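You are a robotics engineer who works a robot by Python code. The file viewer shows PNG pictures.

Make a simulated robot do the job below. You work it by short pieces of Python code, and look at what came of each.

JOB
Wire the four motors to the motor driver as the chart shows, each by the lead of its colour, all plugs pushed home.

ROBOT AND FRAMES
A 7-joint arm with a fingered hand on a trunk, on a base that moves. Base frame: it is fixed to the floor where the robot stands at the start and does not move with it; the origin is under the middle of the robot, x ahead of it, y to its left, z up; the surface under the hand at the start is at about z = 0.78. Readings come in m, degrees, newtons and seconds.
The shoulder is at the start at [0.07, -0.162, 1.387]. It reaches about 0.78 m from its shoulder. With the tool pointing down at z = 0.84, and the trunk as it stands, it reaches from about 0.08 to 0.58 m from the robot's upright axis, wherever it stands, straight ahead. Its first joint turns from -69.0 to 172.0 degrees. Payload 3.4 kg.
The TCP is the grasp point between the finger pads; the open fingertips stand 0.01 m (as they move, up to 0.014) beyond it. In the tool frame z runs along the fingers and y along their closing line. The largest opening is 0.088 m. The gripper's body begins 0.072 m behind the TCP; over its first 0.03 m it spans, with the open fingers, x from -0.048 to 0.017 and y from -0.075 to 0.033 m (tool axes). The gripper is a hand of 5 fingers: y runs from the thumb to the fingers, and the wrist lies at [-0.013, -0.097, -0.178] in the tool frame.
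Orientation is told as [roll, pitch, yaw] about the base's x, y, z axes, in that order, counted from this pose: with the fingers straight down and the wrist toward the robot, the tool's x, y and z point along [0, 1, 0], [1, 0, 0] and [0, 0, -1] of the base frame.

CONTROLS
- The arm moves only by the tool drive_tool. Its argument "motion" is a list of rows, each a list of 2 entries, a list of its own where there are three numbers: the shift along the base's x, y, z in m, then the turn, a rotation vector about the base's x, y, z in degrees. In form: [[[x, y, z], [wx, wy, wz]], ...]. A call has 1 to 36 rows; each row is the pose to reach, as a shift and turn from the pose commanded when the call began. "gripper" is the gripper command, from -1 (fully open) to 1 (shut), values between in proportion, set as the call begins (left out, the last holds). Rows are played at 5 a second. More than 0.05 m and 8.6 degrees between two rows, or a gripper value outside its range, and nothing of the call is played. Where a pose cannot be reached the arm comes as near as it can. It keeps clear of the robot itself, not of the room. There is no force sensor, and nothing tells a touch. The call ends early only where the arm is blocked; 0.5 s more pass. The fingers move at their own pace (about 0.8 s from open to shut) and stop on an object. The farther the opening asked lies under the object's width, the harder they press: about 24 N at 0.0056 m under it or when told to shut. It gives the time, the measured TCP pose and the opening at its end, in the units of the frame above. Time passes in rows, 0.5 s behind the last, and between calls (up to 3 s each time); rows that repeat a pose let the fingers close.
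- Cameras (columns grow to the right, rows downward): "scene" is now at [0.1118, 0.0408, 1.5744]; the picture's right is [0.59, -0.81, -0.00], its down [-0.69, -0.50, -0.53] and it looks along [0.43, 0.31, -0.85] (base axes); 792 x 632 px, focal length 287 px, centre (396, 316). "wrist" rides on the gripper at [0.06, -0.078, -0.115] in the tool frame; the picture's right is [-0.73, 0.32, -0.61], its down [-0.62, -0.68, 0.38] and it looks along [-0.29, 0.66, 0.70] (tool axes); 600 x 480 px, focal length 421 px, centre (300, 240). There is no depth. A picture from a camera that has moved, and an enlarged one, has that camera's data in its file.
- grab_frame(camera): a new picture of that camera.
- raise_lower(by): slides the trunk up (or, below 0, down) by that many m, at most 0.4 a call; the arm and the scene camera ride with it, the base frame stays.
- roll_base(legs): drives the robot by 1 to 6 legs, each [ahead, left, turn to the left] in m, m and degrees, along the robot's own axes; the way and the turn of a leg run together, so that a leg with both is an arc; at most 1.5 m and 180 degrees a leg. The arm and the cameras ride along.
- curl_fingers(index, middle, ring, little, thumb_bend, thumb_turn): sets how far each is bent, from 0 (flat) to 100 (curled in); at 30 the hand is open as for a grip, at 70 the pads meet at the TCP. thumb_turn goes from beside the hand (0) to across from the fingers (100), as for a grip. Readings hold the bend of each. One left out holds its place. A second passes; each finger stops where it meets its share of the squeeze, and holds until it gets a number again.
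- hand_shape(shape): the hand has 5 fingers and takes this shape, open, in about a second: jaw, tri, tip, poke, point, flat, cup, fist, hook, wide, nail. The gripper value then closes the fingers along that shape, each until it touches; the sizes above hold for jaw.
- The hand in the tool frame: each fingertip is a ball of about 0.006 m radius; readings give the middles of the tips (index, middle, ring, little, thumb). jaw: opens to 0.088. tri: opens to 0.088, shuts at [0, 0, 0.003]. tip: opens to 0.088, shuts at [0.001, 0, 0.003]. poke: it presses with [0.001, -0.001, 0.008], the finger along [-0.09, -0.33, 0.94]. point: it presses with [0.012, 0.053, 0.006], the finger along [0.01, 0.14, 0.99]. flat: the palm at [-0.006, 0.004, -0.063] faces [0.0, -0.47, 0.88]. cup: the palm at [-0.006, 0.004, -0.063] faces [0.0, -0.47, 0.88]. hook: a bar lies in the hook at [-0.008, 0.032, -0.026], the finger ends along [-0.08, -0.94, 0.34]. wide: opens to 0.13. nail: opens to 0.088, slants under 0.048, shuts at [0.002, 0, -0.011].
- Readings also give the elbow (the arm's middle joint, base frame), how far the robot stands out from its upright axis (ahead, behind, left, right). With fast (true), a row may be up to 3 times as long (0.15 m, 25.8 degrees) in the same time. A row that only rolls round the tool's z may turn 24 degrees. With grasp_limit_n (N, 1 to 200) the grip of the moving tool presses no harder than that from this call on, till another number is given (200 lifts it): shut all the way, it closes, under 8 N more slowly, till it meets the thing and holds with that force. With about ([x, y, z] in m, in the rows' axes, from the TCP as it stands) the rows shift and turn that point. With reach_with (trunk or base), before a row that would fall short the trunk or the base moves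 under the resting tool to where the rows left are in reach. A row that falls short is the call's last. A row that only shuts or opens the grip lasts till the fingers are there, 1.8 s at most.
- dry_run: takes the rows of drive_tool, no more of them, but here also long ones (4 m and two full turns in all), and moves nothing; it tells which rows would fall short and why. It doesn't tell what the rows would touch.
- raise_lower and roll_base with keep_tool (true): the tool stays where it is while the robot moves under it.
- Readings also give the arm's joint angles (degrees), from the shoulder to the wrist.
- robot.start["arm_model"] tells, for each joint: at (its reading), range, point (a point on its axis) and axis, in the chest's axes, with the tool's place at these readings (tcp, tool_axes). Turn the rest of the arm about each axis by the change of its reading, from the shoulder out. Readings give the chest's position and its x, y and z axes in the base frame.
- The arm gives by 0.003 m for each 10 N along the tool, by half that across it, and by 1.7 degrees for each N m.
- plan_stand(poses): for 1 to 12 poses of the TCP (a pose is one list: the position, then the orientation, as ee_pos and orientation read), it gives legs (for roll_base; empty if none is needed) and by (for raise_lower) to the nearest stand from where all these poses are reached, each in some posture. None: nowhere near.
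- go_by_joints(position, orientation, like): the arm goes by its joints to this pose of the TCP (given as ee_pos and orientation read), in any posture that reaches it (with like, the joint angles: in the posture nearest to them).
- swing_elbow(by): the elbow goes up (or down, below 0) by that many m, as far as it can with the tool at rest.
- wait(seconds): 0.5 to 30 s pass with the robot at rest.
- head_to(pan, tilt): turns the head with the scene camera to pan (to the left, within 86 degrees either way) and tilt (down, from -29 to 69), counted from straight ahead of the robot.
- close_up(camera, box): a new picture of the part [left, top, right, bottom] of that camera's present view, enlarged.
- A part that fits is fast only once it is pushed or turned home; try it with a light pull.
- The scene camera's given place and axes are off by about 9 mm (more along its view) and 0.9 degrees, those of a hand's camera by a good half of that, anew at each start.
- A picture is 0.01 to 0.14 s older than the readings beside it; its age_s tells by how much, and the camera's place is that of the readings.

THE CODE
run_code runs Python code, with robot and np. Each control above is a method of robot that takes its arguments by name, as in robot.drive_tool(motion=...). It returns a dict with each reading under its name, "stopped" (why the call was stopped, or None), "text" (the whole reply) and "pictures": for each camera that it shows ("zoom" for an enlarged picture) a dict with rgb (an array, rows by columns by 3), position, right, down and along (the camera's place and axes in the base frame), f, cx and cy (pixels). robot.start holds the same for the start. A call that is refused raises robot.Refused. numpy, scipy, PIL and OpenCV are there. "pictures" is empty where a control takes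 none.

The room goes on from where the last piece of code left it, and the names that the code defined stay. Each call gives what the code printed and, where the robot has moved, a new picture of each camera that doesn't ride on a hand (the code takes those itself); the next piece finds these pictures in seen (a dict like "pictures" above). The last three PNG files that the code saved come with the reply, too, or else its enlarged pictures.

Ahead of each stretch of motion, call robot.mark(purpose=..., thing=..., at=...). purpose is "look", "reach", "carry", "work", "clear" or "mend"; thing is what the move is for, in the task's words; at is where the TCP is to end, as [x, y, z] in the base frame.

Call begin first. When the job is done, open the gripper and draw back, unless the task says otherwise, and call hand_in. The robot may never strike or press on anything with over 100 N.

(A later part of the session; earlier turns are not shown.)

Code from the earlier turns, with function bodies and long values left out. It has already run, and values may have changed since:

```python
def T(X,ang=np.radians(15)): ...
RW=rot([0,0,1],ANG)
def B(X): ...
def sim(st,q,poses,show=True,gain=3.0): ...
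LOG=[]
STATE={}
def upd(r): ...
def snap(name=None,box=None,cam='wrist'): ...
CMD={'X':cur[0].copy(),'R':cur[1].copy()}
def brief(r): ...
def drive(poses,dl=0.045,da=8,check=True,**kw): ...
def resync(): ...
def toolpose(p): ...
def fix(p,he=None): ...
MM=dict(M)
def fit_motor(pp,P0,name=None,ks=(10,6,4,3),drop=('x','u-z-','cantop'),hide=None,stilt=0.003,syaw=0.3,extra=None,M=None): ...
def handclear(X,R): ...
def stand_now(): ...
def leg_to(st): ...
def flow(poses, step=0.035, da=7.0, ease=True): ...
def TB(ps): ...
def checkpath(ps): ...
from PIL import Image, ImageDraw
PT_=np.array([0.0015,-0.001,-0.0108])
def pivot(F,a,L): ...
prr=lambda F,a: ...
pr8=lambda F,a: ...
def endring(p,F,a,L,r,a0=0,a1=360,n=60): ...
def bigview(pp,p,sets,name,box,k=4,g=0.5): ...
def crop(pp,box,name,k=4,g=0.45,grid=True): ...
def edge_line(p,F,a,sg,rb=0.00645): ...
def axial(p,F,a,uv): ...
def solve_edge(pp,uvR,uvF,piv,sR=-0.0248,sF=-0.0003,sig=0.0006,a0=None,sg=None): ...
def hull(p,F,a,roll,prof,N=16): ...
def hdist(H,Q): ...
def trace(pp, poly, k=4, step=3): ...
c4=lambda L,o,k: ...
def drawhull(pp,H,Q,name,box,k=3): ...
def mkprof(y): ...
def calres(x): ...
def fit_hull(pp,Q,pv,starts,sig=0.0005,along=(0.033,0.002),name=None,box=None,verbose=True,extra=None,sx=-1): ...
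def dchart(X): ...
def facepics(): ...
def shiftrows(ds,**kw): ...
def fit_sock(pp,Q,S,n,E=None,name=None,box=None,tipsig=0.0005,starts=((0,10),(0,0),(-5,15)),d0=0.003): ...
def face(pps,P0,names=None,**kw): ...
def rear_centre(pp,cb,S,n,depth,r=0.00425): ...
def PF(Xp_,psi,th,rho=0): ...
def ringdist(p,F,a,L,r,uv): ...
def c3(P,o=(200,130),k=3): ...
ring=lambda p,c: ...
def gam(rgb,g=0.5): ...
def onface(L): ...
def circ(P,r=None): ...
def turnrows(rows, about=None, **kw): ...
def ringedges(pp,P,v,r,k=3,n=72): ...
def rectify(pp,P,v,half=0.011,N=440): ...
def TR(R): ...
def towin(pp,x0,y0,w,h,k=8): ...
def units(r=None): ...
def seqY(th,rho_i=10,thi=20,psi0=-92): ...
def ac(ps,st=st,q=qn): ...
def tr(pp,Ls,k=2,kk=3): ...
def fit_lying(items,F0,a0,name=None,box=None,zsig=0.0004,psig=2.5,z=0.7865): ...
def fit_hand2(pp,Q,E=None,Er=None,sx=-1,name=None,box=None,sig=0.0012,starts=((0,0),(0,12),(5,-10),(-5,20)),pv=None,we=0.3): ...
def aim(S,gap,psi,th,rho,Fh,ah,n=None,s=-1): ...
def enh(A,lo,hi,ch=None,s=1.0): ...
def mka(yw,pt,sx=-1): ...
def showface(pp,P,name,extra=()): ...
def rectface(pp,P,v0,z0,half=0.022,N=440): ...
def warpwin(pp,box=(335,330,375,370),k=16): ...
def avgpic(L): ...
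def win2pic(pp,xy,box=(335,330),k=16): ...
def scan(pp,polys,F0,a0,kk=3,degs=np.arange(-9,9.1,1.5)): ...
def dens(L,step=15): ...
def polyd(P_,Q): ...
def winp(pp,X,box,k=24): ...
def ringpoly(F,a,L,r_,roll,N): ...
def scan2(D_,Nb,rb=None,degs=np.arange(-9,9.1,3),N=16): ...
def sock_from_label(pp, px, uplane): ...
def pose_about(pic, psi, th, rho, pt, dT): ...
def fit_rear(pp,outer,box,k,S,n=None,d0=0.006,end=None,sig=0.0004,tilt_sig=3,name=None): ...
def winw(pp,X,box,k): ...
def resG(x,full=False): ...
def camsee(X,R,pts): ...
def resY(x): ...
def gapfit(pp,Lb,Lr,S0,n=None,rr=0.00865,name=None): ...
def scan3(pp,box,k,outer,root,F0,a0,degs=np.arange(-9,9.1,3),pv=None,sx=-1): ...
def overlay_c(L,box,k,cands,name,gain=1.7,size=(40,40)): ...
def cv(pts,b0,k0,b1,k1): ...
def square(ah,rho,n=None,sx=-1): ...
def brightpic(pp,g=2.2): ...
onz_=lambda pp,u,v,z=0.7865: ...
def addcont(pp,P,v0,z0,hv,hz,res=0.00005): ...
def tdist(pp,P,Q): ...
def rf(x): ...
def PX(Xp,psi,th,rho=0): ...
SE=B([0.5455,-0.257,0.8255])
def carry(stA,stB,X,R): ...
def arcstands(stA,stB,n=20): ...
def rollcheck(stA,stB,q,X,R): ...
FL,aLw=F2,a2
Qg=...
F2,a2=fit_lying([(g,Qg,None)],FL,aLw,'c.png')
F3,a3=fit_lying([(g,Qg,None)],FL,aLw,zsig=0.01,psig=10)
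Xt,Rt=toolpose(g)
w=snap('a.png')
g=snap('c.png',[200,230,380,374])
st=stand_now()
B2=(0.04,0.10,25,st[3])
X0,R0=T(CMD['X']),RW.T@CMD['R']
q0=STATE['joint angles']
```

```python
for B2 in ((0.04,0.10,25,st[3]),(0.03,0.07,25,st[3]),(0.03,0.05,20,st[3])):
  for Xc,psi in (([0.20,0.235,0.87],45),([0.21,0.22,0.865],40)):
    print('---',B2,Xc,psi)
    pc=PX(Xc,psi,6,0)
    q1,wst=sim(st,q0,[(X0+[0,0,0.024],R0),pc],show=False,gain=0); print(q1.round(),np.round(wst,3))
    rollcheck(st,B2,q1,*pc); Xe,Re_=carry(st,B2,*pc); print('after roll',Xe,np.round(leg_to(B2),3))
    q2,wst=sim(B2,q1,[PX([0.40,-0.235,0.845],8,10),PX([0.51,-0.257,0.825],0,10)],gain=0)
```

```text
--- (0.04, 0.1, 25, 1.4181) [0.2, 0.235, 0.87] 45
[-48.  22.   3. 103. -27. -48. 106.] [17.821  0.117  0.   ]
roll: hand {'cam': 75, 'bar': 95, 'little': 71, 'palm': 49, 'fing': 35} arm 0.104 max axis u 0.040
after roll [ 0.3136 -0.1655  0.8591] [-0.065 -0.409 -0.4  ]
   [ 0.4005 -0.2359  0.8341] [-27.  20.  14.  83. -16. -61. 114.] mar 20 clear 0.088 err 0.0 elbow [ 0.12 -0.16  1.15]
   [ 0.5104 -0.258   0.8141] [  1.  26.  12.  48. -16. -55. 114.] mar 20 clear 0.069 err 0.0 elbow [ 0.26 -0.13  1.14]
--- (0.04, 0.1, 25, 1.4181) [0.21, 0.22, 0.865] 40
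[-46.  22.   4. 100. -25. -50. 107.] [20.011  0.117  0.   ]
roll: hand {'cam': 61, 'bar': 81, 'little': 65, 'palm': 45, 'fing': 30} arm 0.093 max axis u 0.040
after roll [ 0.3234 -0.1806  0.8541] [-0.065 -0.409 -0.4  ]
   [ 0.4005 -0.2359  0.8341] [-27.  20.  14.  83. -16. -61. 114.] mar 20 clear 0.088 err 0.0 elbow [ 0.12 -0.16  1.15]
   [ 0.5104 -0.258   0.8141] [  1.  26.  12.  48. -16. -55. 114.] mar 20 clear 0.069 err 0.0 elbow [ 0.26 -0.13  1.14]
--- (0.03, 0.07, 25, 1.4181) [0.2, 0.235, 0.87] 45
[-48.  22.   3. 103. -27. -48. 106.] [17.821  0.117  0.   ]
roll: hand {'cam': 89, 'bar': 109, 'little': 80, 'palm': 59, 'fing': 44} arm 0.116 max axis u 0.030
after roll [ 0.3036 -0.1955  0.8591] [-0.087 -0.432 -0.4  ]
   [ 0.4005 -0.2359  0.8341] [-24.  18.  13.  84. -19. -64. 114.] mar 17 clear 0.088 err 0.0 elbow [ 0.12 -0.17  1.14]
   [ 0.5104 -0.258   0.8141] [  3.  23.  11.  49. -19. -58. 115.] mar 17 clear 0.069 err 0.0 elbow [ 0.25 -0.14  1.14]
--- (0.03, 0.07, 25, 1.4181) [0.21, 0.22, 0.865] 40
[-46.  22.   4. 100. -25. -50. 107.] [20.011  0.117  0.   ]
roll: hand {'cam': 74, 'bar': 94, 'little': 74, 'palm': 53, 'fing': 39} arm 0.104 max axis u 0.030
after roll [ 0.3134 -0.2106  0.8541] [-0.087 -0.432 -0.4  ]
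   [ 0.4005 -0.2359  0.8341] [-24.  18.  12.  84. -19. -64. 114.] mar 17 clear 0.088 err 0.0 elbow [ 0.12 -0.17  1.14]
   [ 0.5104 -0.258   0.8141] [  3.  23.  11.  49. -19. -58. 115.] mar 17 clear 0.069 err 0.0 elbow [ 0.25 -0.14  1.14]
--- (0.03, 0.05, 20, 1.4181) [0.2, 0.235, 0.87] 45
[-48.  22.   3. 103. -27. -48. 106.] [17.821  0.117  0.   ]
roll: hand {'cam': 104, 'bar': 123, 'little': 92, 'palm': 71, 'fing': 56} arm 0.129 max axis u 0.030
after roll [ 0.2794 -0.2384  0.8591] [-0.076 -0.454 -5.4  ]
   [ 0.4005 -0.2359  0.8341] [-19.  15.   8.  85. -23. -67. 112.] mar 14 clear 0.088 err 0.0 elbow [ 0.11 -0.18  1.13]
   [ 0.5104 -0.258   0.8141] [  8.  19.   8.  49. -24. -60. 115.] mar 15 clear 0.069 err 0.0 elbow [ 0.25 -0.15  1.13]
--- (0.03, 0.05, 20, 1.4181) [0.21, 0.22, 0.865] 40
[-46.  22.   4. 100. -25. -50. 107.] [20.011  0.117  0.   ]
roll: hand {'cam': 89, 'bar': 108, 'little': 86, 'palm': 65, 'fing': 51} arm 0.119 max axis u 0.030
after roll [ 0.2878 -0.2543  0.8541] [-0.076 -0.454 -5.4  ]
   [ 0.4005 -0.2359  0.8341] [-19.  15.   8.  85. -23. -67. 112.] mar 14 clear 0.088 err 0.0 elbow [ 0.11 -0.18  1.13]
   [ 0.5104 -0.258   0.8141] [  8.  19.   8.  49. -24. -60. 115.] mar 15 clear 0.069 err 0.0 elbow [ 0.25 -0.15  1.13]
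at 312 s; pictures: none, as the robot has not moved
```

```python
B2=(0.035,0.09,25.4,st[3])
pc=PX([0.21,0.225,0.865],42,6,0)
robot.mark(purpose='carry',thing='blue lead, left plug, to the ELBOW motor',at=B([0.51,-0.257,0.814]).tolist())
Xs,Rs_=CMD['X'].copy(),CMD['R'].copy()
lift=[(Xs+B([-0.0005*i,0,0.008*i]),Rs_) for i in (1,2,3)]
CMD['X']=lift[-1][0]
ps=flow(TB([PX([0.238,0.345,0.845],78,4,0),pc]),step=0.025,da=6)
CMD['X']=Xs
ps=lift+ps; checkpath(ps)
r=drive(ps,dl=0.049,da=8.5)
snap(); w=snap('a.png'); g=snap('c.png',[200,230,380,374]); print(w['tips'])
rollcheck(stand_now(),B2,STATE['joint angles'],T(CMD['X']),RW.T@CMD['R'])
```

```text
15 rows; end q [-46.  23.   3. 101. -25. -49. 107.] margin 20 armclear 0.111 err 0.0000 {'cam': 127, 'bar': 155, 'little': 25, 'palm': 31, 'fing': 14}
t 315.8 stopped None tcp(T) [0.2094 0.2236 0.8548] ori [5.7, 0.2, -32.9] w 0.0009 q [-46.1, 22.4, 3.2, 101.2, -25.3, -50.2, 106.3]
   elbow(T) [-0.0605  0.1952  1.2011] base [-0.2012, 0.4613, 40.4] chest z 1.4192 bend [76.0, 98.0, 99.0, 100.0, 50.0, 100.0]
[[ 0.0035  0.0032 -0.0112]
 [-0.0066 -0.0018 -0.0463]
 [-0.0213 -0.005  -0.0527]
 [-0.0317 -0.0058 -0.057 ]
 [ 0.0019 -0.0122 -0.0111]]
roll: hand {'cam': 67, 'bar': 87, 'little': 66, 'palm': 46, 'fing': 31} arm 0.097 max axis u 0.035
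at 316 s; pictures: scene, a.png, c.png
```

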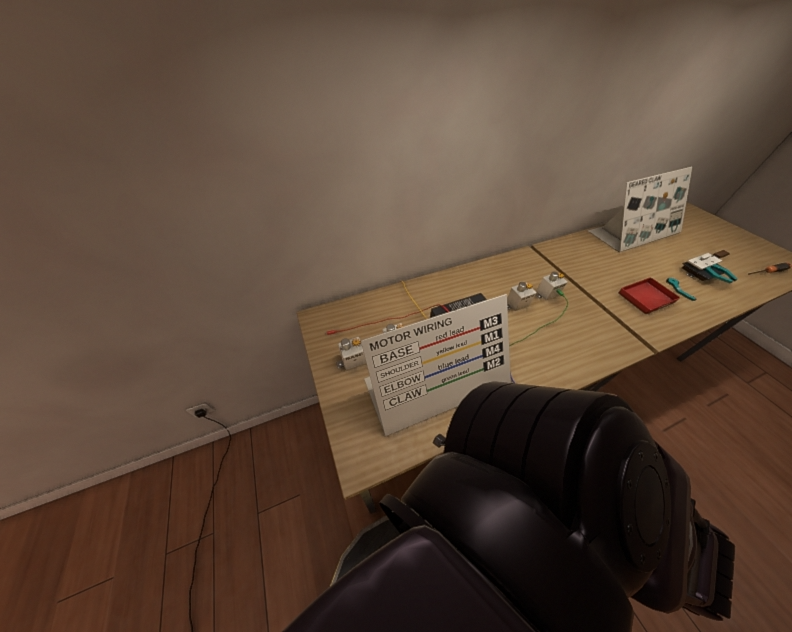

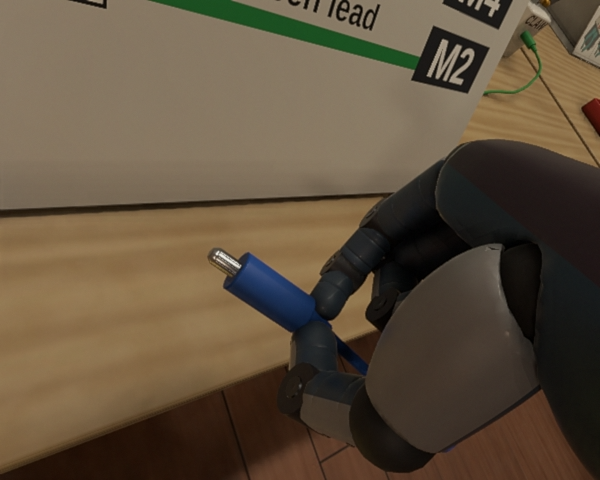

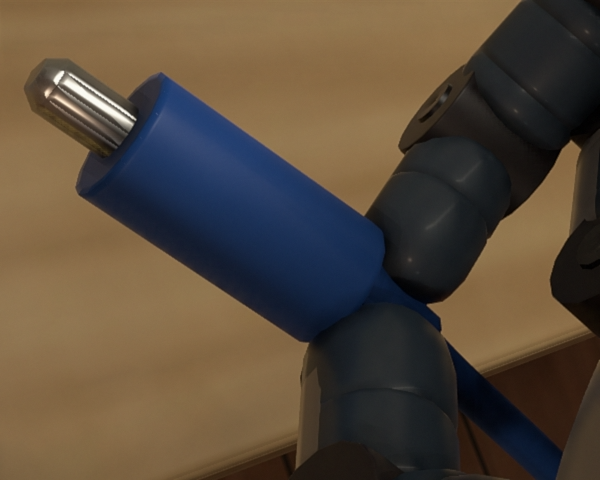

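```python
pf=fix(w)
print(onz_(pf,5,215,0.78),onz_(pf,200,208,0.78),onz_(pf,370,199,0.78))
Xc,Rc_=T(CMD['X']),RW.T@CMD['R']
for B2 in ((0.035,0.09,25.4,st[3]),(0.03,0.085,21,st[3]),(0.035,0.085,18,st[3])):
    d=[]
    for s_ in arcstands(stand_now(),B2,40):
        X_,R_=carry(stand_now(),s_,Xc,Rc_); d.append(float(dchart(X_+R_@np.array([0.043,-0.003,-0.011]))))
    print(B2,'pin',round(min(d),3)); rollcheck(stand_now(),B2,STATE['joint angles'],Xc,Rc_); print(carry(stand_now(),B2,Xc,Rc_)[0])
    q2,wst=sim(B2,STATE['joint angles'],[PX([0.40,-0.235,0.845],8,10),PX([0.51,-0.257,0.825],0,10)],gain=0)
```

```text
[0.3007 0.2956 0.78  ] [0.2973 0.2068 0.78  ] [0.2946 0.0658 0.78  ]
(0.035, 0.09, 25.4, 1.4181) pin 0.016
roll: hand {'cam': 67, 'bar': 87, 'little': 66, 'palm': 46, 'fing': 31} arm 0.097 max axis u 0.035
[ 0.3204 -0.1836  0.853 ]
   [ 0.4005 -0.2359  0.8341] [-26.  20.  14.  83. -17. -62. 114.] mar 19 clear 0.088 err 0.0 elbow [ 0.12 -0.17  1.15]
   [ 0.5104 -0.258   0.8141] [  2.  25.  12.  48. -17. -56. 115.] mar 19 clear 0.069 err 0.0 elbow [ 0.26 -0.13  1.14]
(0.03, 0.085, 21, 1.4181) pin 0.031
roll: hand {'cam': 84, 'bar': 104, 'little': 79, 'palm': 58, 'fing': 45} arm 0.113 max axis u 0.030
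[ 0.2935 -0.2097  0.853 ]
   [ 0.4005 -0.2359  0.8341] [-21.  19.  10.  83. -19. -63. 112.] mar 18 clear 0.088 err 0.0 elbow [ 0.12 -0.17  1.14]
   [ 0.5104 -0.258   0.8141] [  7.  23.   8.  45. -20. -56. 114.] mar 18 clear 0.069 err 0.0 elbow [ 0.26 -0.13  1.14]
(0.035, 0.085, 18, 1.4181) pin 0.035
roll: hand {'cam': 88, 'bar': 108, 'little': 84, 'palm': 63, 'fing': 48} arm 0.118 max axis u 0.035
[ 0.2827 -0.2231  0.853 ]
   [ 0.4005 -0.2359  0.8341] [-19.  19.   8.  83. -20. -63. 111.] mar 18 clear 0.088 err 0.0 elbow [ 0.12 -0.16  1.13]
   [ 0.5104 -0.258   0.8141] [  9.  22.   6.  45. -22. -56. 114.] mar 18 clear 0.069 err 0.0 elbow [ 0.26 -0.13  1.14]
at 316 s; pictures: none, as the robot has not moved
```

```python
B2=(0.03,0.085,21,st[3])
robot.mark(purpose='carry',thing='blue lead, left plug, to the ELBOW motor',at=B([0.51,-0.257,0.814]).tolist())
r=upd(robot.roll_base(legs=[leg_to(B2)])); brief(r); resync(); print(stand_now())
snap(); w=snap('a.png'); g=snap('c.png',[200,230,380,374]); print(w['tips'])
```

```text
t 318.8 stopped None tcp(T) [ 0.2926 -0.2098  0.8557] ori [5.6, 0.0, -37.3] w 0.0009 q [-46.0, 22.3, 3.1, 101.3, -25.4, -50.4, 106.3]
   elbow(T) [ 0.0185 -0.2178  1.2003] base [0.0018, 0.0884, 35.8] chest z 1.4196 bend [76.0, 98.0, 99.0, 100.0, 50.0, 100.0]
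(np.float64(0.024618270074383157), np.float64(0.08492196876276911), 20.799999999999997, 1.4196)
[[ 0.0035  0.0032 -0.0112]
 [-0.0066 -0.0018 -0.0463]
 [-0.0213 -0.005  -0.0527]
 [-0.0317 -0.0058 -0.057 ]
 [ 0.0019 -0.0122 -0.0111]]
at 319 s; pictures: scene, a.png, c.png
```

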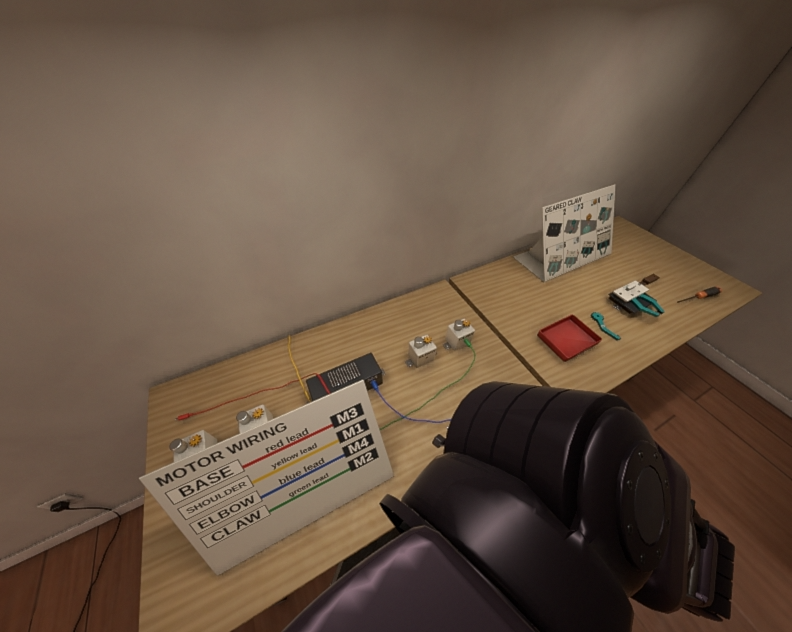

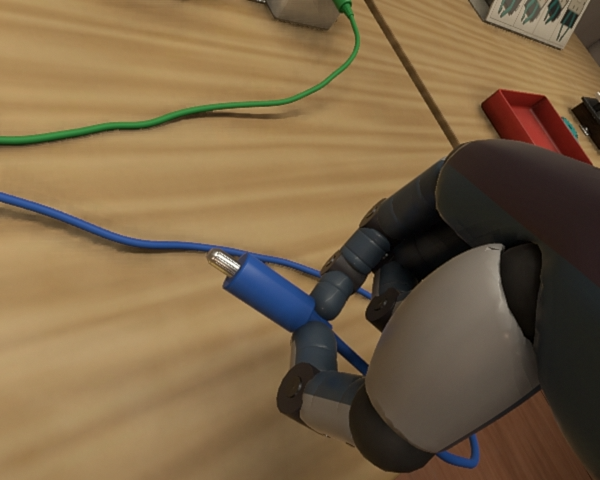

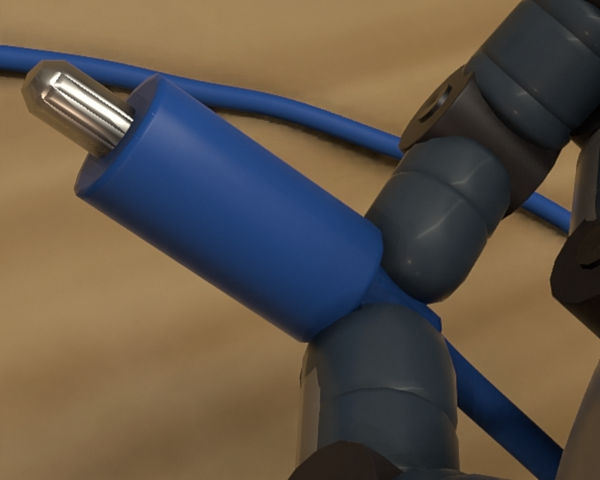

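```python
Qg=tr(g,[[(205,108),(372,219)],[(82,199),(297,337)],[(75,186),(86,158)],[(127,100),(140,88)],[(383,232),(382,258)],[(310,342),(326,333)]],k=1,kk=5)
Fh,ah=fit_hand2(g,Qg,sx=1,name='c.png',starts=((0,0),(-5,0),(0,8),(-8,-8)))
sc=snap('a.png',[385,305,485,385],cam='scene'); print(SE, T(SE) if 'SE' in globals() else None)
print(MM)
```

```text
cost 12.96 F [ 0.0349 -0.0063 -0.0077] yaw/pitch [-2.7  3. ] tip [ 0.0439 -0.0067 -0.0073] along 0.0324 off [-0.1 -0.3  1.7]
cost 13.43 F [ 0.0349 -0.0065 -0.008 ] yaw/pitch [-3.3  1.9] tip [ 0.0439 -0.007  -0.0077] along 0.0323 off [-0.1 -0.1  2.1]
cost 15.67 F [ 0.0349 -0.0068 -0.0085] yaw/pitch [-4.4  0.2] tip [ 0.0438 -0.0075 -0.0085] along 0.0322 off [0.  0.2 2.6]
world yaw 40.3 pitch 2.7
[ 0.5934 -0.1071  0.8255] [ 0.5455 -0.257   0.8255]
{'W': 0.07, 'Dp': 0.06, 'H': 0.078, 'r': np.float64(0.003786907542533961), 'hs': 0.045, 'rs': np.float64(0.0031800781912161903), 'cu': np.float64(0.034343852584138204), 'cv': np.float64(0.013938469453952402), 'rc': np.float64(0.013904519872005739), 'hc': 0.108, 'rt': np.float64(0.012507539746360694), 'gu': np.float64(0.03440728107777253), 'gv': np.float64(-0.01916288853477174), 'gz': np.float64(0.09451716715683069), 'sv': np.float64(0.047487479278891485), 'sz': np.float64(0.0046697105423914), 'tw': np.float64(0.011570975230466468), 'tv': np.float64(0.05677704780193405)}
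at 319 s; pictures: c.png, a.png
```

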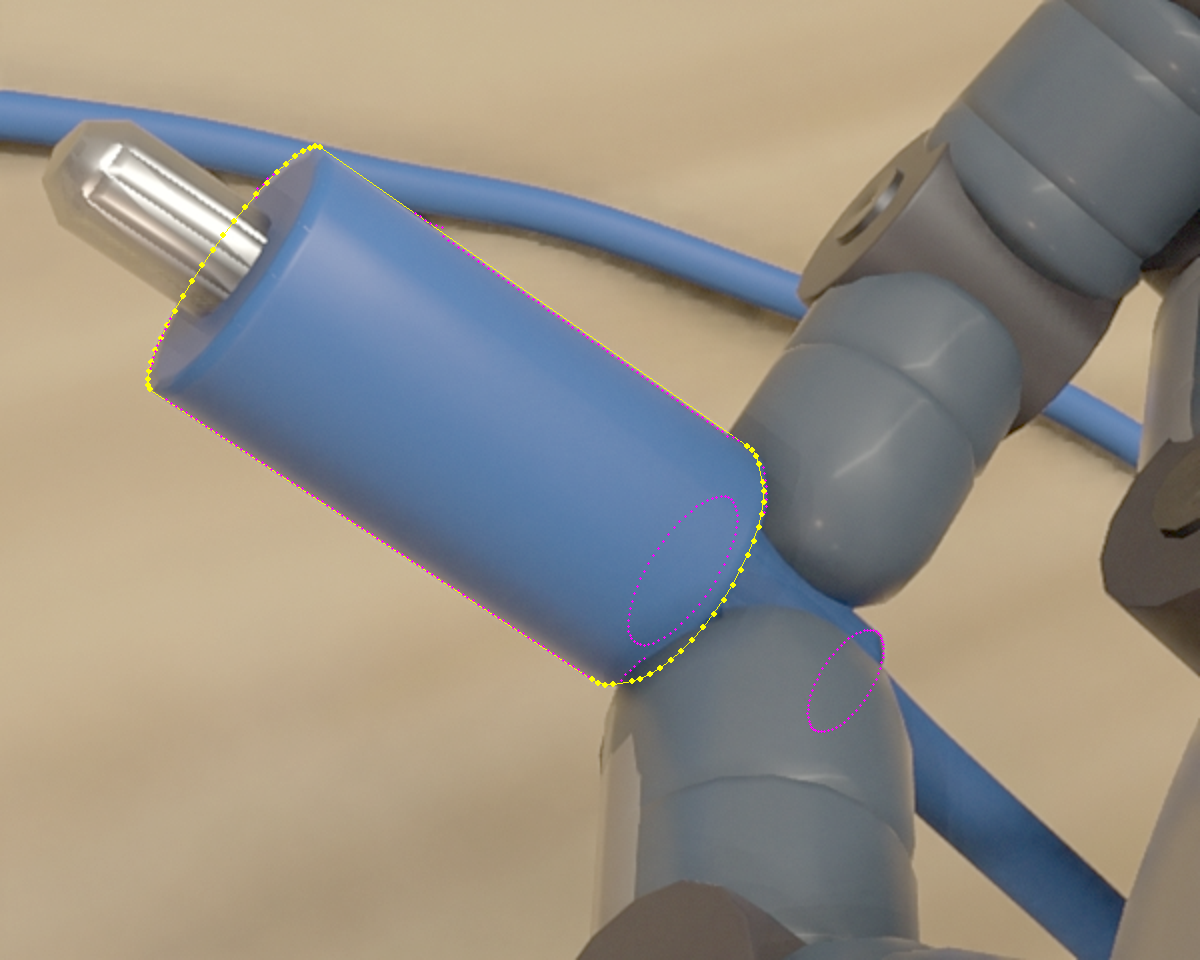

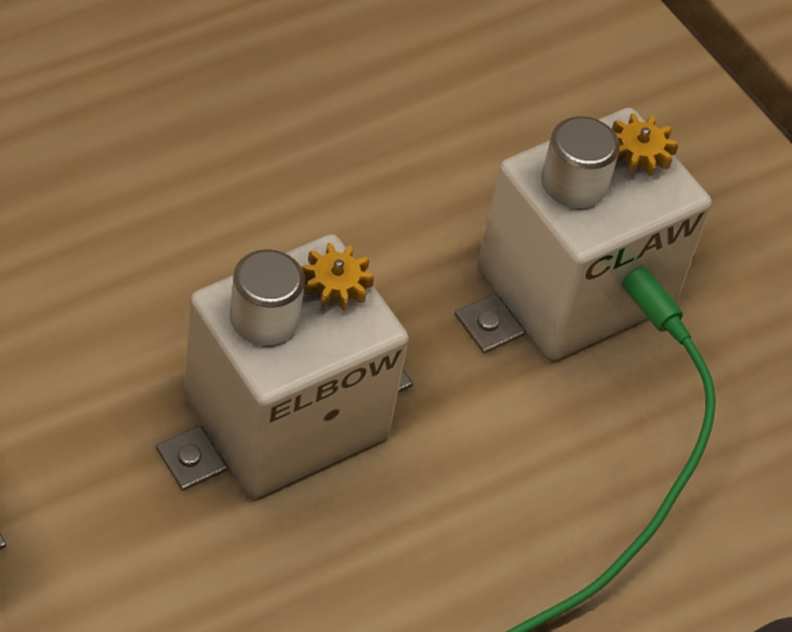

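```python
nM=B([np.cos(np.radians(-0.3)),np.sin(np.radians(-0.3)),0])
psi,th=square(ah,0,nM,1); print(psi,th)
tg=aim(SE,0.05,psi,th,0,Fh,ah,nM,1); print(T(tg[0]))
robot.mark(purpose='carry',thing='blue lead, left plug, to the ELBOW motor',at=aim(SE,0.0,psi,th,0,Fh,ah,nM,1)[0].tolist())
ps=flow(TB([PX([0.385,-0.248,0.845],12,4,0)])+[tg],step=0.03,da=6.5); checkpath(ps)
r=drive(ps,dl=0.049,da=8.5)
snap(); w=snap('a.png'); g=snap('c.png',[200,230,380,374]); print(w['tips'])
```

```text
-2.9962614908564102 2.962869345887823
[ 0.4517 -0.2612  0.816 ]
10 rows; end q [ -0.  23.   9.  56. -15. -67. 111.] margin 14 armclear 0.096 err 0.0000 {'cam': 74, 'bar': 92, 'little': 57, 'palm': 76, 'fing': 46}
t 321.9 stopped None tcp(T) [ 0.4504 -0.263   0.8155] ori [2.9, 0.3, -77.8] w 0.0001 q [-1.9, 22.1, 10.2, 59.0, -15.6, -67.8, 110.2]
   elbow(T) [ 0.2122 -0.1456  1.1336] base [0.0018, 0.0884, 35.8] chest z 1.419 bend [76.0, 99.0, 100.0, 100.0, 50.0, 100.0]
[[ 0.005   0.0022 -0.0095]
 [-0.0063 -0.0017 -0.0476]
 [-0.0207 -0.0036 -0.053 ]
 [-0.0312 -0.005  -0.0581]
 [ 0.0015 -0.0103 -0.0104]]
at 322 s; pictures: scene, a.png, c.png
```

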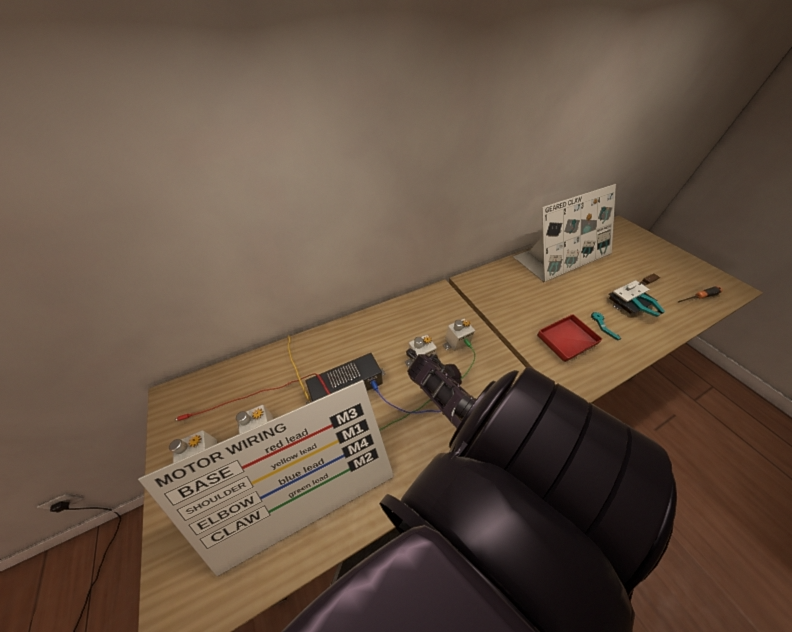

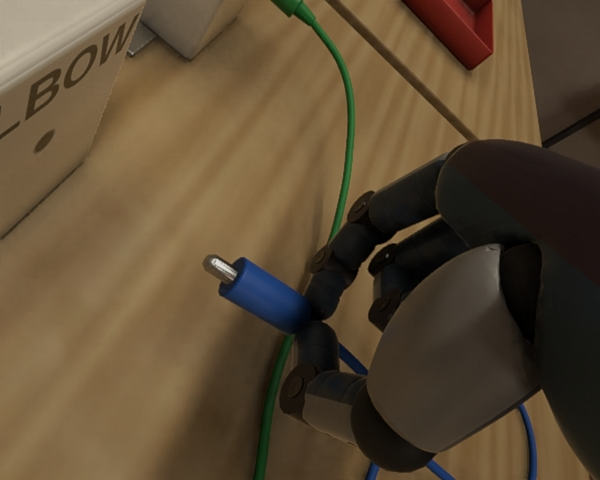

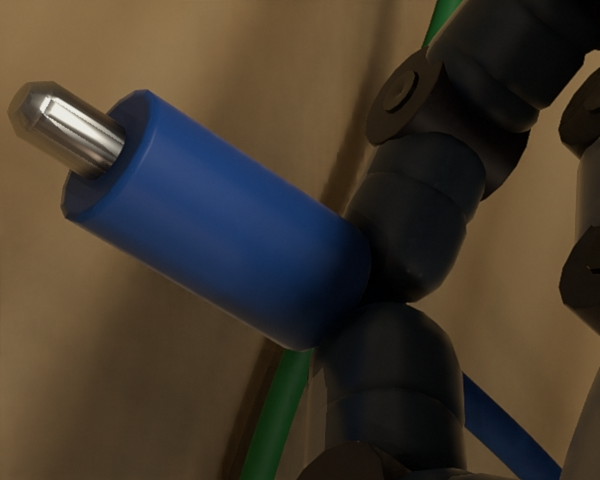

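```python
L=[snap(None,[270,280,370,360]) for i in range(6)]; ga=avgpic(L)
gam(np.clip(ga['rgb'].astype(float)*2.5,0,255).astype(np.uint8),0.6).resize((1200,960),Image.BICUBIC).save('b.png')
Qg=tr(g,[[(155,95),(338,211)],[(70,221),(272,340)],[(62,205),(70,175)],[(112,108),(132,93)],[(288,349),(310,349)]],k=1,kk=5)
Fh2,ah2=fit_hand2(g,Qg,sx=1,name='c.png',starts=((0,0),(-5,0),(0,8),(-8,-8),(-15,-15)),sig=0.003)
```

```text
cost 22.13 F [ 0.0351 -0.0094 -0.0089] yaw/pitch [-8.2 -1.7] tip [ 0.044  -0.0107 -0.0091] along 0.0322 off [-0.1 -0.8  2. ]
cost 22.28 F [ 0.0351 -0.0094 -0.0091] yaw/pitch [-8.7 -2.5] tip [ 0.044  -0.0108 -0.0095] along 0.0323 off [ 0.  -0.5  2.3]
cost 22.73 F [ 0.0351 -0.0096 -0.0093] yaw/pitch [-9.4 -3.6] tip [ 0.044  -0.011  -0.0098] along 0.0322 off [ 0.1 -0.3  2.7]
world yaw 5.3 pitch 4.6
at 322 s; pictures: b.png, c.png
```

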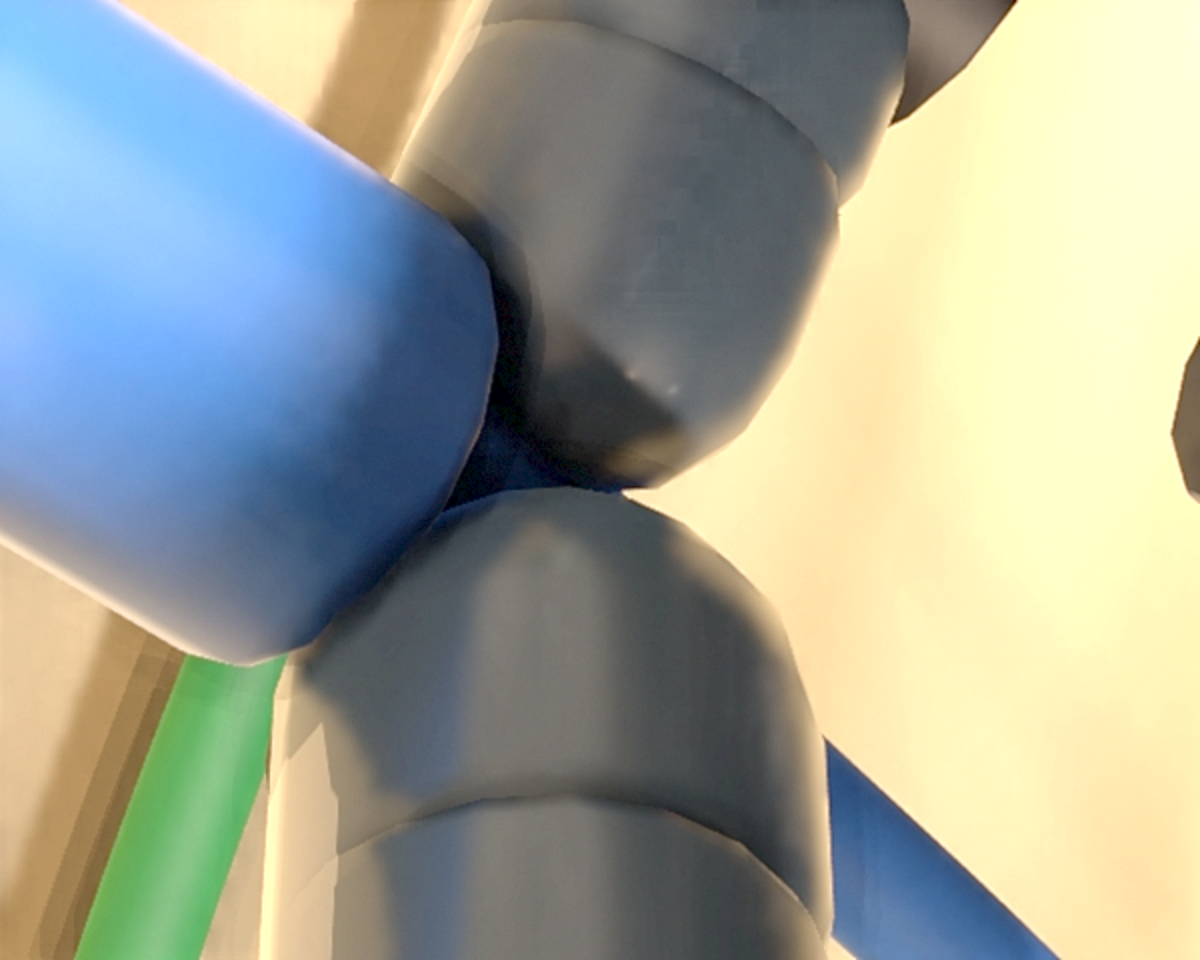

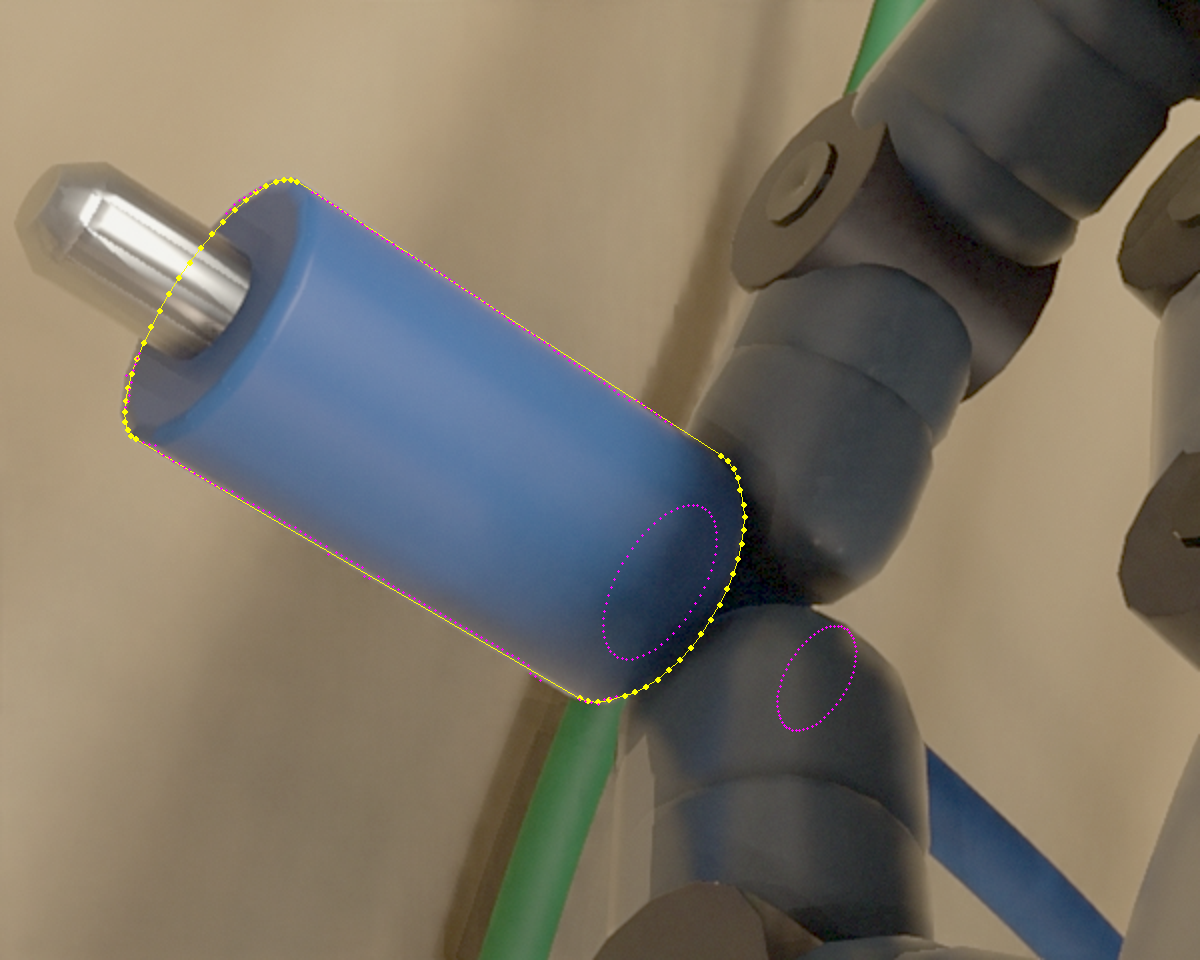

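```python
last=None
for i,p in enumerate(LOG):
    if 'tips' not in p: continue
    d=np.linalg.norm(p['tips'][0]-p['tips'][4]); key=tuple(p['tcp'].round(4))
    if d<0.022 and key!=last: print(i,T(p['tcp']).round(3),'d %.1f'%(d*1e3),(p['tips'][0]*1e3).round(1),(p['tips'][4]*1e3).round(1))
    last=key
g2=snap('c.png',[200,230,380,374])
```

```text
21 [0.68  0.082 0.958] d 20.2 [3.6 8.1 4.1] [  2.7 -11.9   1.4]
25 [0.679 0.083 0.96 ] d 20.5 [9.4 5.3 2.8] [ -0.9 -12.4   2.4]
26 [0.679 0.083 0.96 ] d 10.4 [4.  1.  1.6] [-2.1  7.  -4.3]
34 [0.67  0.151 0.777] d 21.3 [  2.5   7.7 -10.5] [  1.7 -13.5 -12.3]
35 [0.67 0.15 0.8 ] d 21.3 [  2.5   7.7 -10.5] [  1.4 -13.6 -10.4]
37 [0.684 0.072 0.944] d 21.3 [  2.5   7.7 -10.5] [  1.4 -13.6 -10.4]
39 [ 0.529 -0.323  0.944] d 20.3 [  2.5   7.7 -10.5] [  3.7 -12.6 -10.9]
43 [ 0.447 -0.385  0.825] d 21.2 [  2.5   7.7 -10.5] [  2.1 -13.5 -11. ]
49 [ 0.503 -0.411  0.816] d 21.2 [  2.5   7.7 -10.5] [  2.1 -13.5 -11. ]
55 [ 0.527 -0.411  0.818] d 18.7 [  2.5   7.7 -10.5] [  1.5 -10.9 -11.8]
59 [ 0.509 -0.41   0.817] d 19.7 [ 2.8  7.  -9.9] [  2.9 -12.7 -10.9]
62 [ 0.522 -0.409  0.818] d 20.6 [  2.4   7.9 -10.1] [  2.9 -12.7 -10.9]
64 [ 0.525 -0.41   0.819] d 21.2 [  2.4   7.9 -10.1] [  2.  -13.3 -11. ]
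66 [ 0.525 -0.409  0.819] d 21.2 [  2.4   7.9 -10.1] [  2.  -13.3 -11. ]
68 [ 0.524 -0.407  0.816] d 20.3 [  3.    7.8 -11.1] [  2.9 -12.5 -11.1]
70 [ 0.531 -0.409  0.817] d 20.9 [  3.    7.8 -11.1] [  2.7 -13.1 -11.5]
73 [ 0.496 -0.406  0.781] d 20.8 [  2.9   7.7 -10.4] [  2.7 -13.1 -11.5]
81 [ 0.475 -0.4    0.776] d 13.1 [  3.4   1.4 -11. ] [  1.2 -11.5 -11.2]
82 [ 0.477 -0.41   0.816] d 13.1 [  3.4   1.4 -11. ] [  1.2 -11.5 -11.2]
86 [ 0.499 -0.413  0.817] d 13.1 [  3.4   1.4 -11. ] [  1.2 -11.5 -11.2]
88 [ 0.505 -0.414  0.816] d 13.3 [  3.4   1.4 -11. ] [  1.3 -11.7 -11.1]
90 [ 0.508 -0.411  0.816] d 14.6 [  3.3   2.8 -10.8] [  1.3 -11.7 -11.1]
92 [ 0.512 -0.412  0.816] d 14.6 [  3.3   2.8 -10.8] [  1.3 -11.7 -11.1]
95 [ 0.514 -0.412  0.816] d 15.2 [  3.3   2.8 -10.8] [ -0.2 -12.  -11.3]
115 [ 0.666 -0.486  0.792] d 18.1 [0.6 7.7 1.5] [  0.2 -10.4   1.6]
123 [ 0.668 -0.486  0.791] d 10.8 [1.8 2.3 2.7] [ 0.3 -8.4  2.9]
125 [ 0.668 -0.488  0.798] d 5.1 [1.7 0.6 2. ] [-0.5 -4.   1.3]
132 [ 0.663 -0.489  0.792] d 14.7 [-0.4  8.9  4.8] [ 0.1 -5.6  2.2]
134 [ 0.663 -0.49   0.803] d 13.3 [0.5 6.6 4.1] [-0.3 -6.6  3. ]
137 [ 0.474 -0.05   0.862] d 9.6 [3.3 4.  4.6] [-1.3 -4.   1.9]
157 [ 0.675 -0.278  0.778] d 15.0 [  4.3   4.9 -11.6] [  2.6 -10.  -11.9]
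158 [ 0.675 -0.275  0.809] d 15.4 [ 2.9  5.2 -9.9] [  1.5 -10.1 -10.5]
160 [ 0.489 -0.028  0.827] d 15.4 [ 2.9  5.2 -9.9] [  1.5 -10.1 -10.5]
165 [ 0.5   -0.008  0.945] d 15.4 [ 2.9  5.2 -9.9] [  1.5 -10.1 -10.5]
169 [0.493 0.089 0.962] d 15.4 [ 2.9  5.2 -9.9] [  1.5 -10.1 -10.5]
171 [0.488 0.131 0.971] d 15.4 [ 2.9  5.2 -9.9] [  1.5 -10.1 -10.5]
173 [0.499 0.03  0.818] d 15.4 [ 2.9  5.2 -9.9] [  1.5 -10.1 -10.5]
177 [0.49  0.019 0.821] d 14.2 [ 2.9  5.2 -9.9] [  2.5  -8.9 -11.3]
181 [0.506 0.028 0.821] d 14.2 [ 2.9  5.2 -9.9] [  2.5  -8.9 -11.3]
186 [0.51  0.028 0.822] d 14.2 [ 2.9  5.2 -9.9] [  2.5  -8.9 -11.3]
190 [0.518 0.028 0.822] d 9.4 [  4.6   1.9 -11.8] [  2.   -7.  -13.6]
205 [0.508 0.027 0.812] d 8.4 [  3.4   1.9 -11.2] [  1.7  -6.3 -10.6]
210 [0.517 0.028 0.81 ] d 8.4 [  3.4   1.9 -11.2] [  1.7  -6.3 -10.6]
218 [0.5   0.025 0.821] d 13.4 [2.  5.1 3. ] [ 0.  -8.1  2.1]
220 [0.51  0.026 0.818] d 16.7 [1.4 7.5 2.7] [ 0.2 -9.1  3.2]
235 [0.503 0.019 0.832] d 11.5 [1.  2.1 3.1] [-0.7 -9.1  4.8]
237 [0.508 0.027 0.833] d 6.4 [ 1.9 -0.4  2.1] [ 1.7 -6.7  3.1]
244 [0.509 0.027 0.831] d 6.3 [2.4 0.8 3.5] [ 1.9 -5.5  3.1]
252 [0.508 0.029 0.829] d 6.8 [3.3 0.  3. ] [ 2.7 -6.7  2.1]
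257 [0.51  0.029 0.83 ] d 4.8 [3.3 0.  3. ] [ 2.9 -4.8  3.5]
264 [0.51  0.028 0.831] d 5.6 [2.9 1.  3.1] [ 2.1 -4.5  3. ]
269 [0.509 0.028 0.827] d 5.6 [2.9 1.  3.1] [ 2.1 -4.5  3. ]
275 [0.508 0.027 0.833] d 5.6 [2.9 1.  3.1] [ 2.1 -4.5  3. ]
281 [0.512 0.026 0.833] d 5.6 [2.9 1.  3.1] [ 2.1 -4.5  3. ]
286 [0.512 0.026 0.833] d 5.6 [2.9 1.  3.1] [ 2.1 -4.5  3. ]
290 [0.504 0.024 0.833] d 5.3 [2.3 1.2 3.5] [ 0.6 -3.7  2.4]
296 [ 0.815 -0.3    0.776] d 14.4 [  2.5   4.8 -11. ] [  2.1  -9.6 -11.5]
297 [0.645 0.035 0.971] d 14.5 [  3.8   4.7 -10.3] [  2.1  -9.6 -11.5]
300 [0.51  0.038 0.878] d 14.5 [  3.8   4.7 -10.3] [  2.1  -9.6 -11.5]
303 [ 0.495 -0.001  0.837] d 14.5 [  3.8   4.7 -10.3] [  2.1  -9.6 -11.5]
309 [0.537 0.17  0.857] d 15.6 [  3.3   5.  -10.3] [  2.  -10.5 -10.4]
313 [0.496 0.078 0.811] d 15.5 [  3.3   5.  -10.3] [  0.9 -10.2 -11.9]
317 [0.497 0.077 0.811] d 15.5 [  3.3   5.  -10.3] [  0.9 -10.2 -11.9]
322 [0.498 0.077 0.813] d 14.4 [  3.3   5.  -10.3] [  2.5  -9.3 -12. ]
327 [0.503 0.079 0.776] d 13.6 [ 3.   2.2 -9.8] [  1.3 -11.1 -12. ]
329 [0.503 0.078 0.776] d 13.6 [ 3.   2.2 -9.8] [  1.3 -11.1 -12. ]
333 [0.495 0.08  0.816] d 14.0 [  4.    2.5 -10.2] [  1.3 -11.1 -12. ]
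349 [0.499 0.077 0.818] d 14.0 [  4.    2.5 -10.2] [  1.3 -11.1 -12. ]
351 [0.502 0.078 0.817] d 13.8 [  4.4   2.2 -10.1] [  1.3 -11.1 -12. ]
360 [0.5   0.081 0.815] d 14.4 [  4.6   2.8 -10. ] [  1.3 -11.1 -12. ]
364 [0.502 0.081 0.815] d 14.2 [  3.4   2.9 -10.8] [  1.3 -11.1 -12. ]
374 [0.5   0.08  0.817] d 14.5 [  3.9   3.1 -10.5] [  1.3 -11.1 -12. ]
378 [0.504 0.079 0.818] d 14.0 [  3.8   2.7 -11.2] [  1.3 -11.1 -12. ]
379 [0.511 0.08  0.819] d 13.8 [  3.8   2.7 -11.2] [  3.8 -11.1 -11.7]
383 [0.516 0.081 0.819] d 14.0 [ 4.2  2.5 -9.3] [  5.6 -11.1 -12.4]
390 [0.52  0.081 0.818] d 15.4 [  5.5   4.2 -11. ] [  5.6 -11.1 -12.4]
397 [0.521 0.08  0.819] d 15.5 [  5.4   4.1 -11.7] [  5.5 -11.3 -13. ]
408 [ 0.707 -0.142  0.776] d 17.4 [  2.8   3.8 -11.5] [  1.1 -13.5 -11.4]
410 [ 0.708 -0.143  0.816] d 15.0 [  6.7   2.2 -10.6] [  2.4 -12.1 -11.9]
411 [ 0.494 -0.019  0.816] d 15.0 [  6.7   2.2 -10.6] [  2.4 -12.1 -11.9]
428 [ 0.505 -0.018  0.815] d 15.0 [  6.7   2.2 -10.6] [  2.4 -12.1 -11.9]
448 [ 0.511 -0.019  0.818] d 14.5 [  6.7   2.2 -10.6] [  3.3 -11.8 -12.5]
455 [ 0.516 -0.017  0.82 ] d 14.6 [  6.7   2.2 -10.6] [  4.2 -12.2 -11.4]
464 [ 0.522 -0.017  0.819] d 14.6 [  6.7   2.2 -10.6] [  4.2 -12.2 -11.4]
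472 [ 0.522 -0.017  0.818] d 14.6 [  6.7   2.2 -10.6] [  4.7 -12.2 -11.7]
492 [ 0.281 -0.155  0.775] d 14.0 [  3.6   5.1 -10.6] [  1.5  -8.7 -11.8]
493 [ 0.28  -0.157  0.808] d 15.4 [ 3.   5.3 -9.7] [  2.3 -10.  -11.2]
495 [ 0.497 -0.063  0.818] d 15.4 [ 3.   5.3 -9.7] [  2.3 -10.  -11.2]
512 [ 0.503 -0.068  0.816] d 15.4 [ 3.   5.3 -9.7] [  2.3 -10.  -11.2]
528 [ 0.508 -0.068  0.818] d 15.4 [ 3.   5.3 -9.7] [  2.3 -10.  -11.2]
544 [ 0.514 -0.067  0.818] d 15.2 [  2.9   5.5 -11.1] [  3.1  -9.7 -11.7]
553 [ 0.52  -0.067  0.816] d 14.3 [ 3.4  4.5 -9.9] [  3.1  -9.7 -11.7]
561 [ 0.52  -0.067  0.816] d 14.9 [  3.7   5.2 -10.8] [  3.1  -9.7 -11.7]
594 [0.255 0.379 0.778] d 16.4 [  3.4   4.2 -11. ] [  2.4 -12.1 -12.1]
597 [0.209 0.224 0.855] d 15.5 [  3.5   3.2 -11.2] [  1.9 -12.2 -11.1]
600 [ 0.293 -0.21   0.856] d 15.5 [  3.5   3.2 -11.2] [  1.9 -12.2 -11.1]
604 [ 0.45  -0.263  0.816] d 13.0 [ 5.   2.2 -9.5] [  1.5 -10.3 -10.4]
at 322 s; pictures: c.png
```

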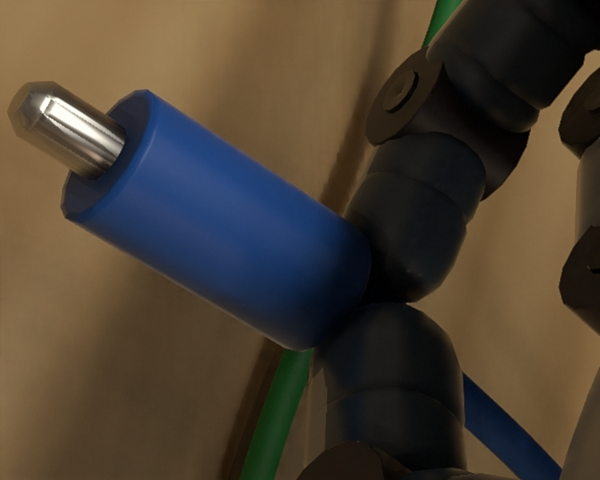

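```python
Lf=[snap(None,[190,235,290,315]) for i in range(6)]; gf=avgpic(Lf)
gam(np.clip(gf['rgb'].astype(float)*1.8,0,255).astype(np.uint8),0.6).resize((1200,960),Image.BICUBIC).save('b.png')
Ls=[snap(None,[0,20,200,180]) for i in range(4)]; gs=avgpic(Ls); gam(gs['rgb'],0.7).resize((1200,960),Image.BICUBIC).save('c.png')
S_,n_,x_=fit_motor(w,[*B([0.545,-0.257,0.7805]),14.7],'a.png',ks=(14,8,4,3))
```

```text
socket(T) [ 0.543  -0.255   0.8298] yaw 15.88 tilt [-0.03  0.05] med 0.24 sd mm [1.71 1.95 3.49]
at 322 s; pictures: b.png, c.png, a.png
```

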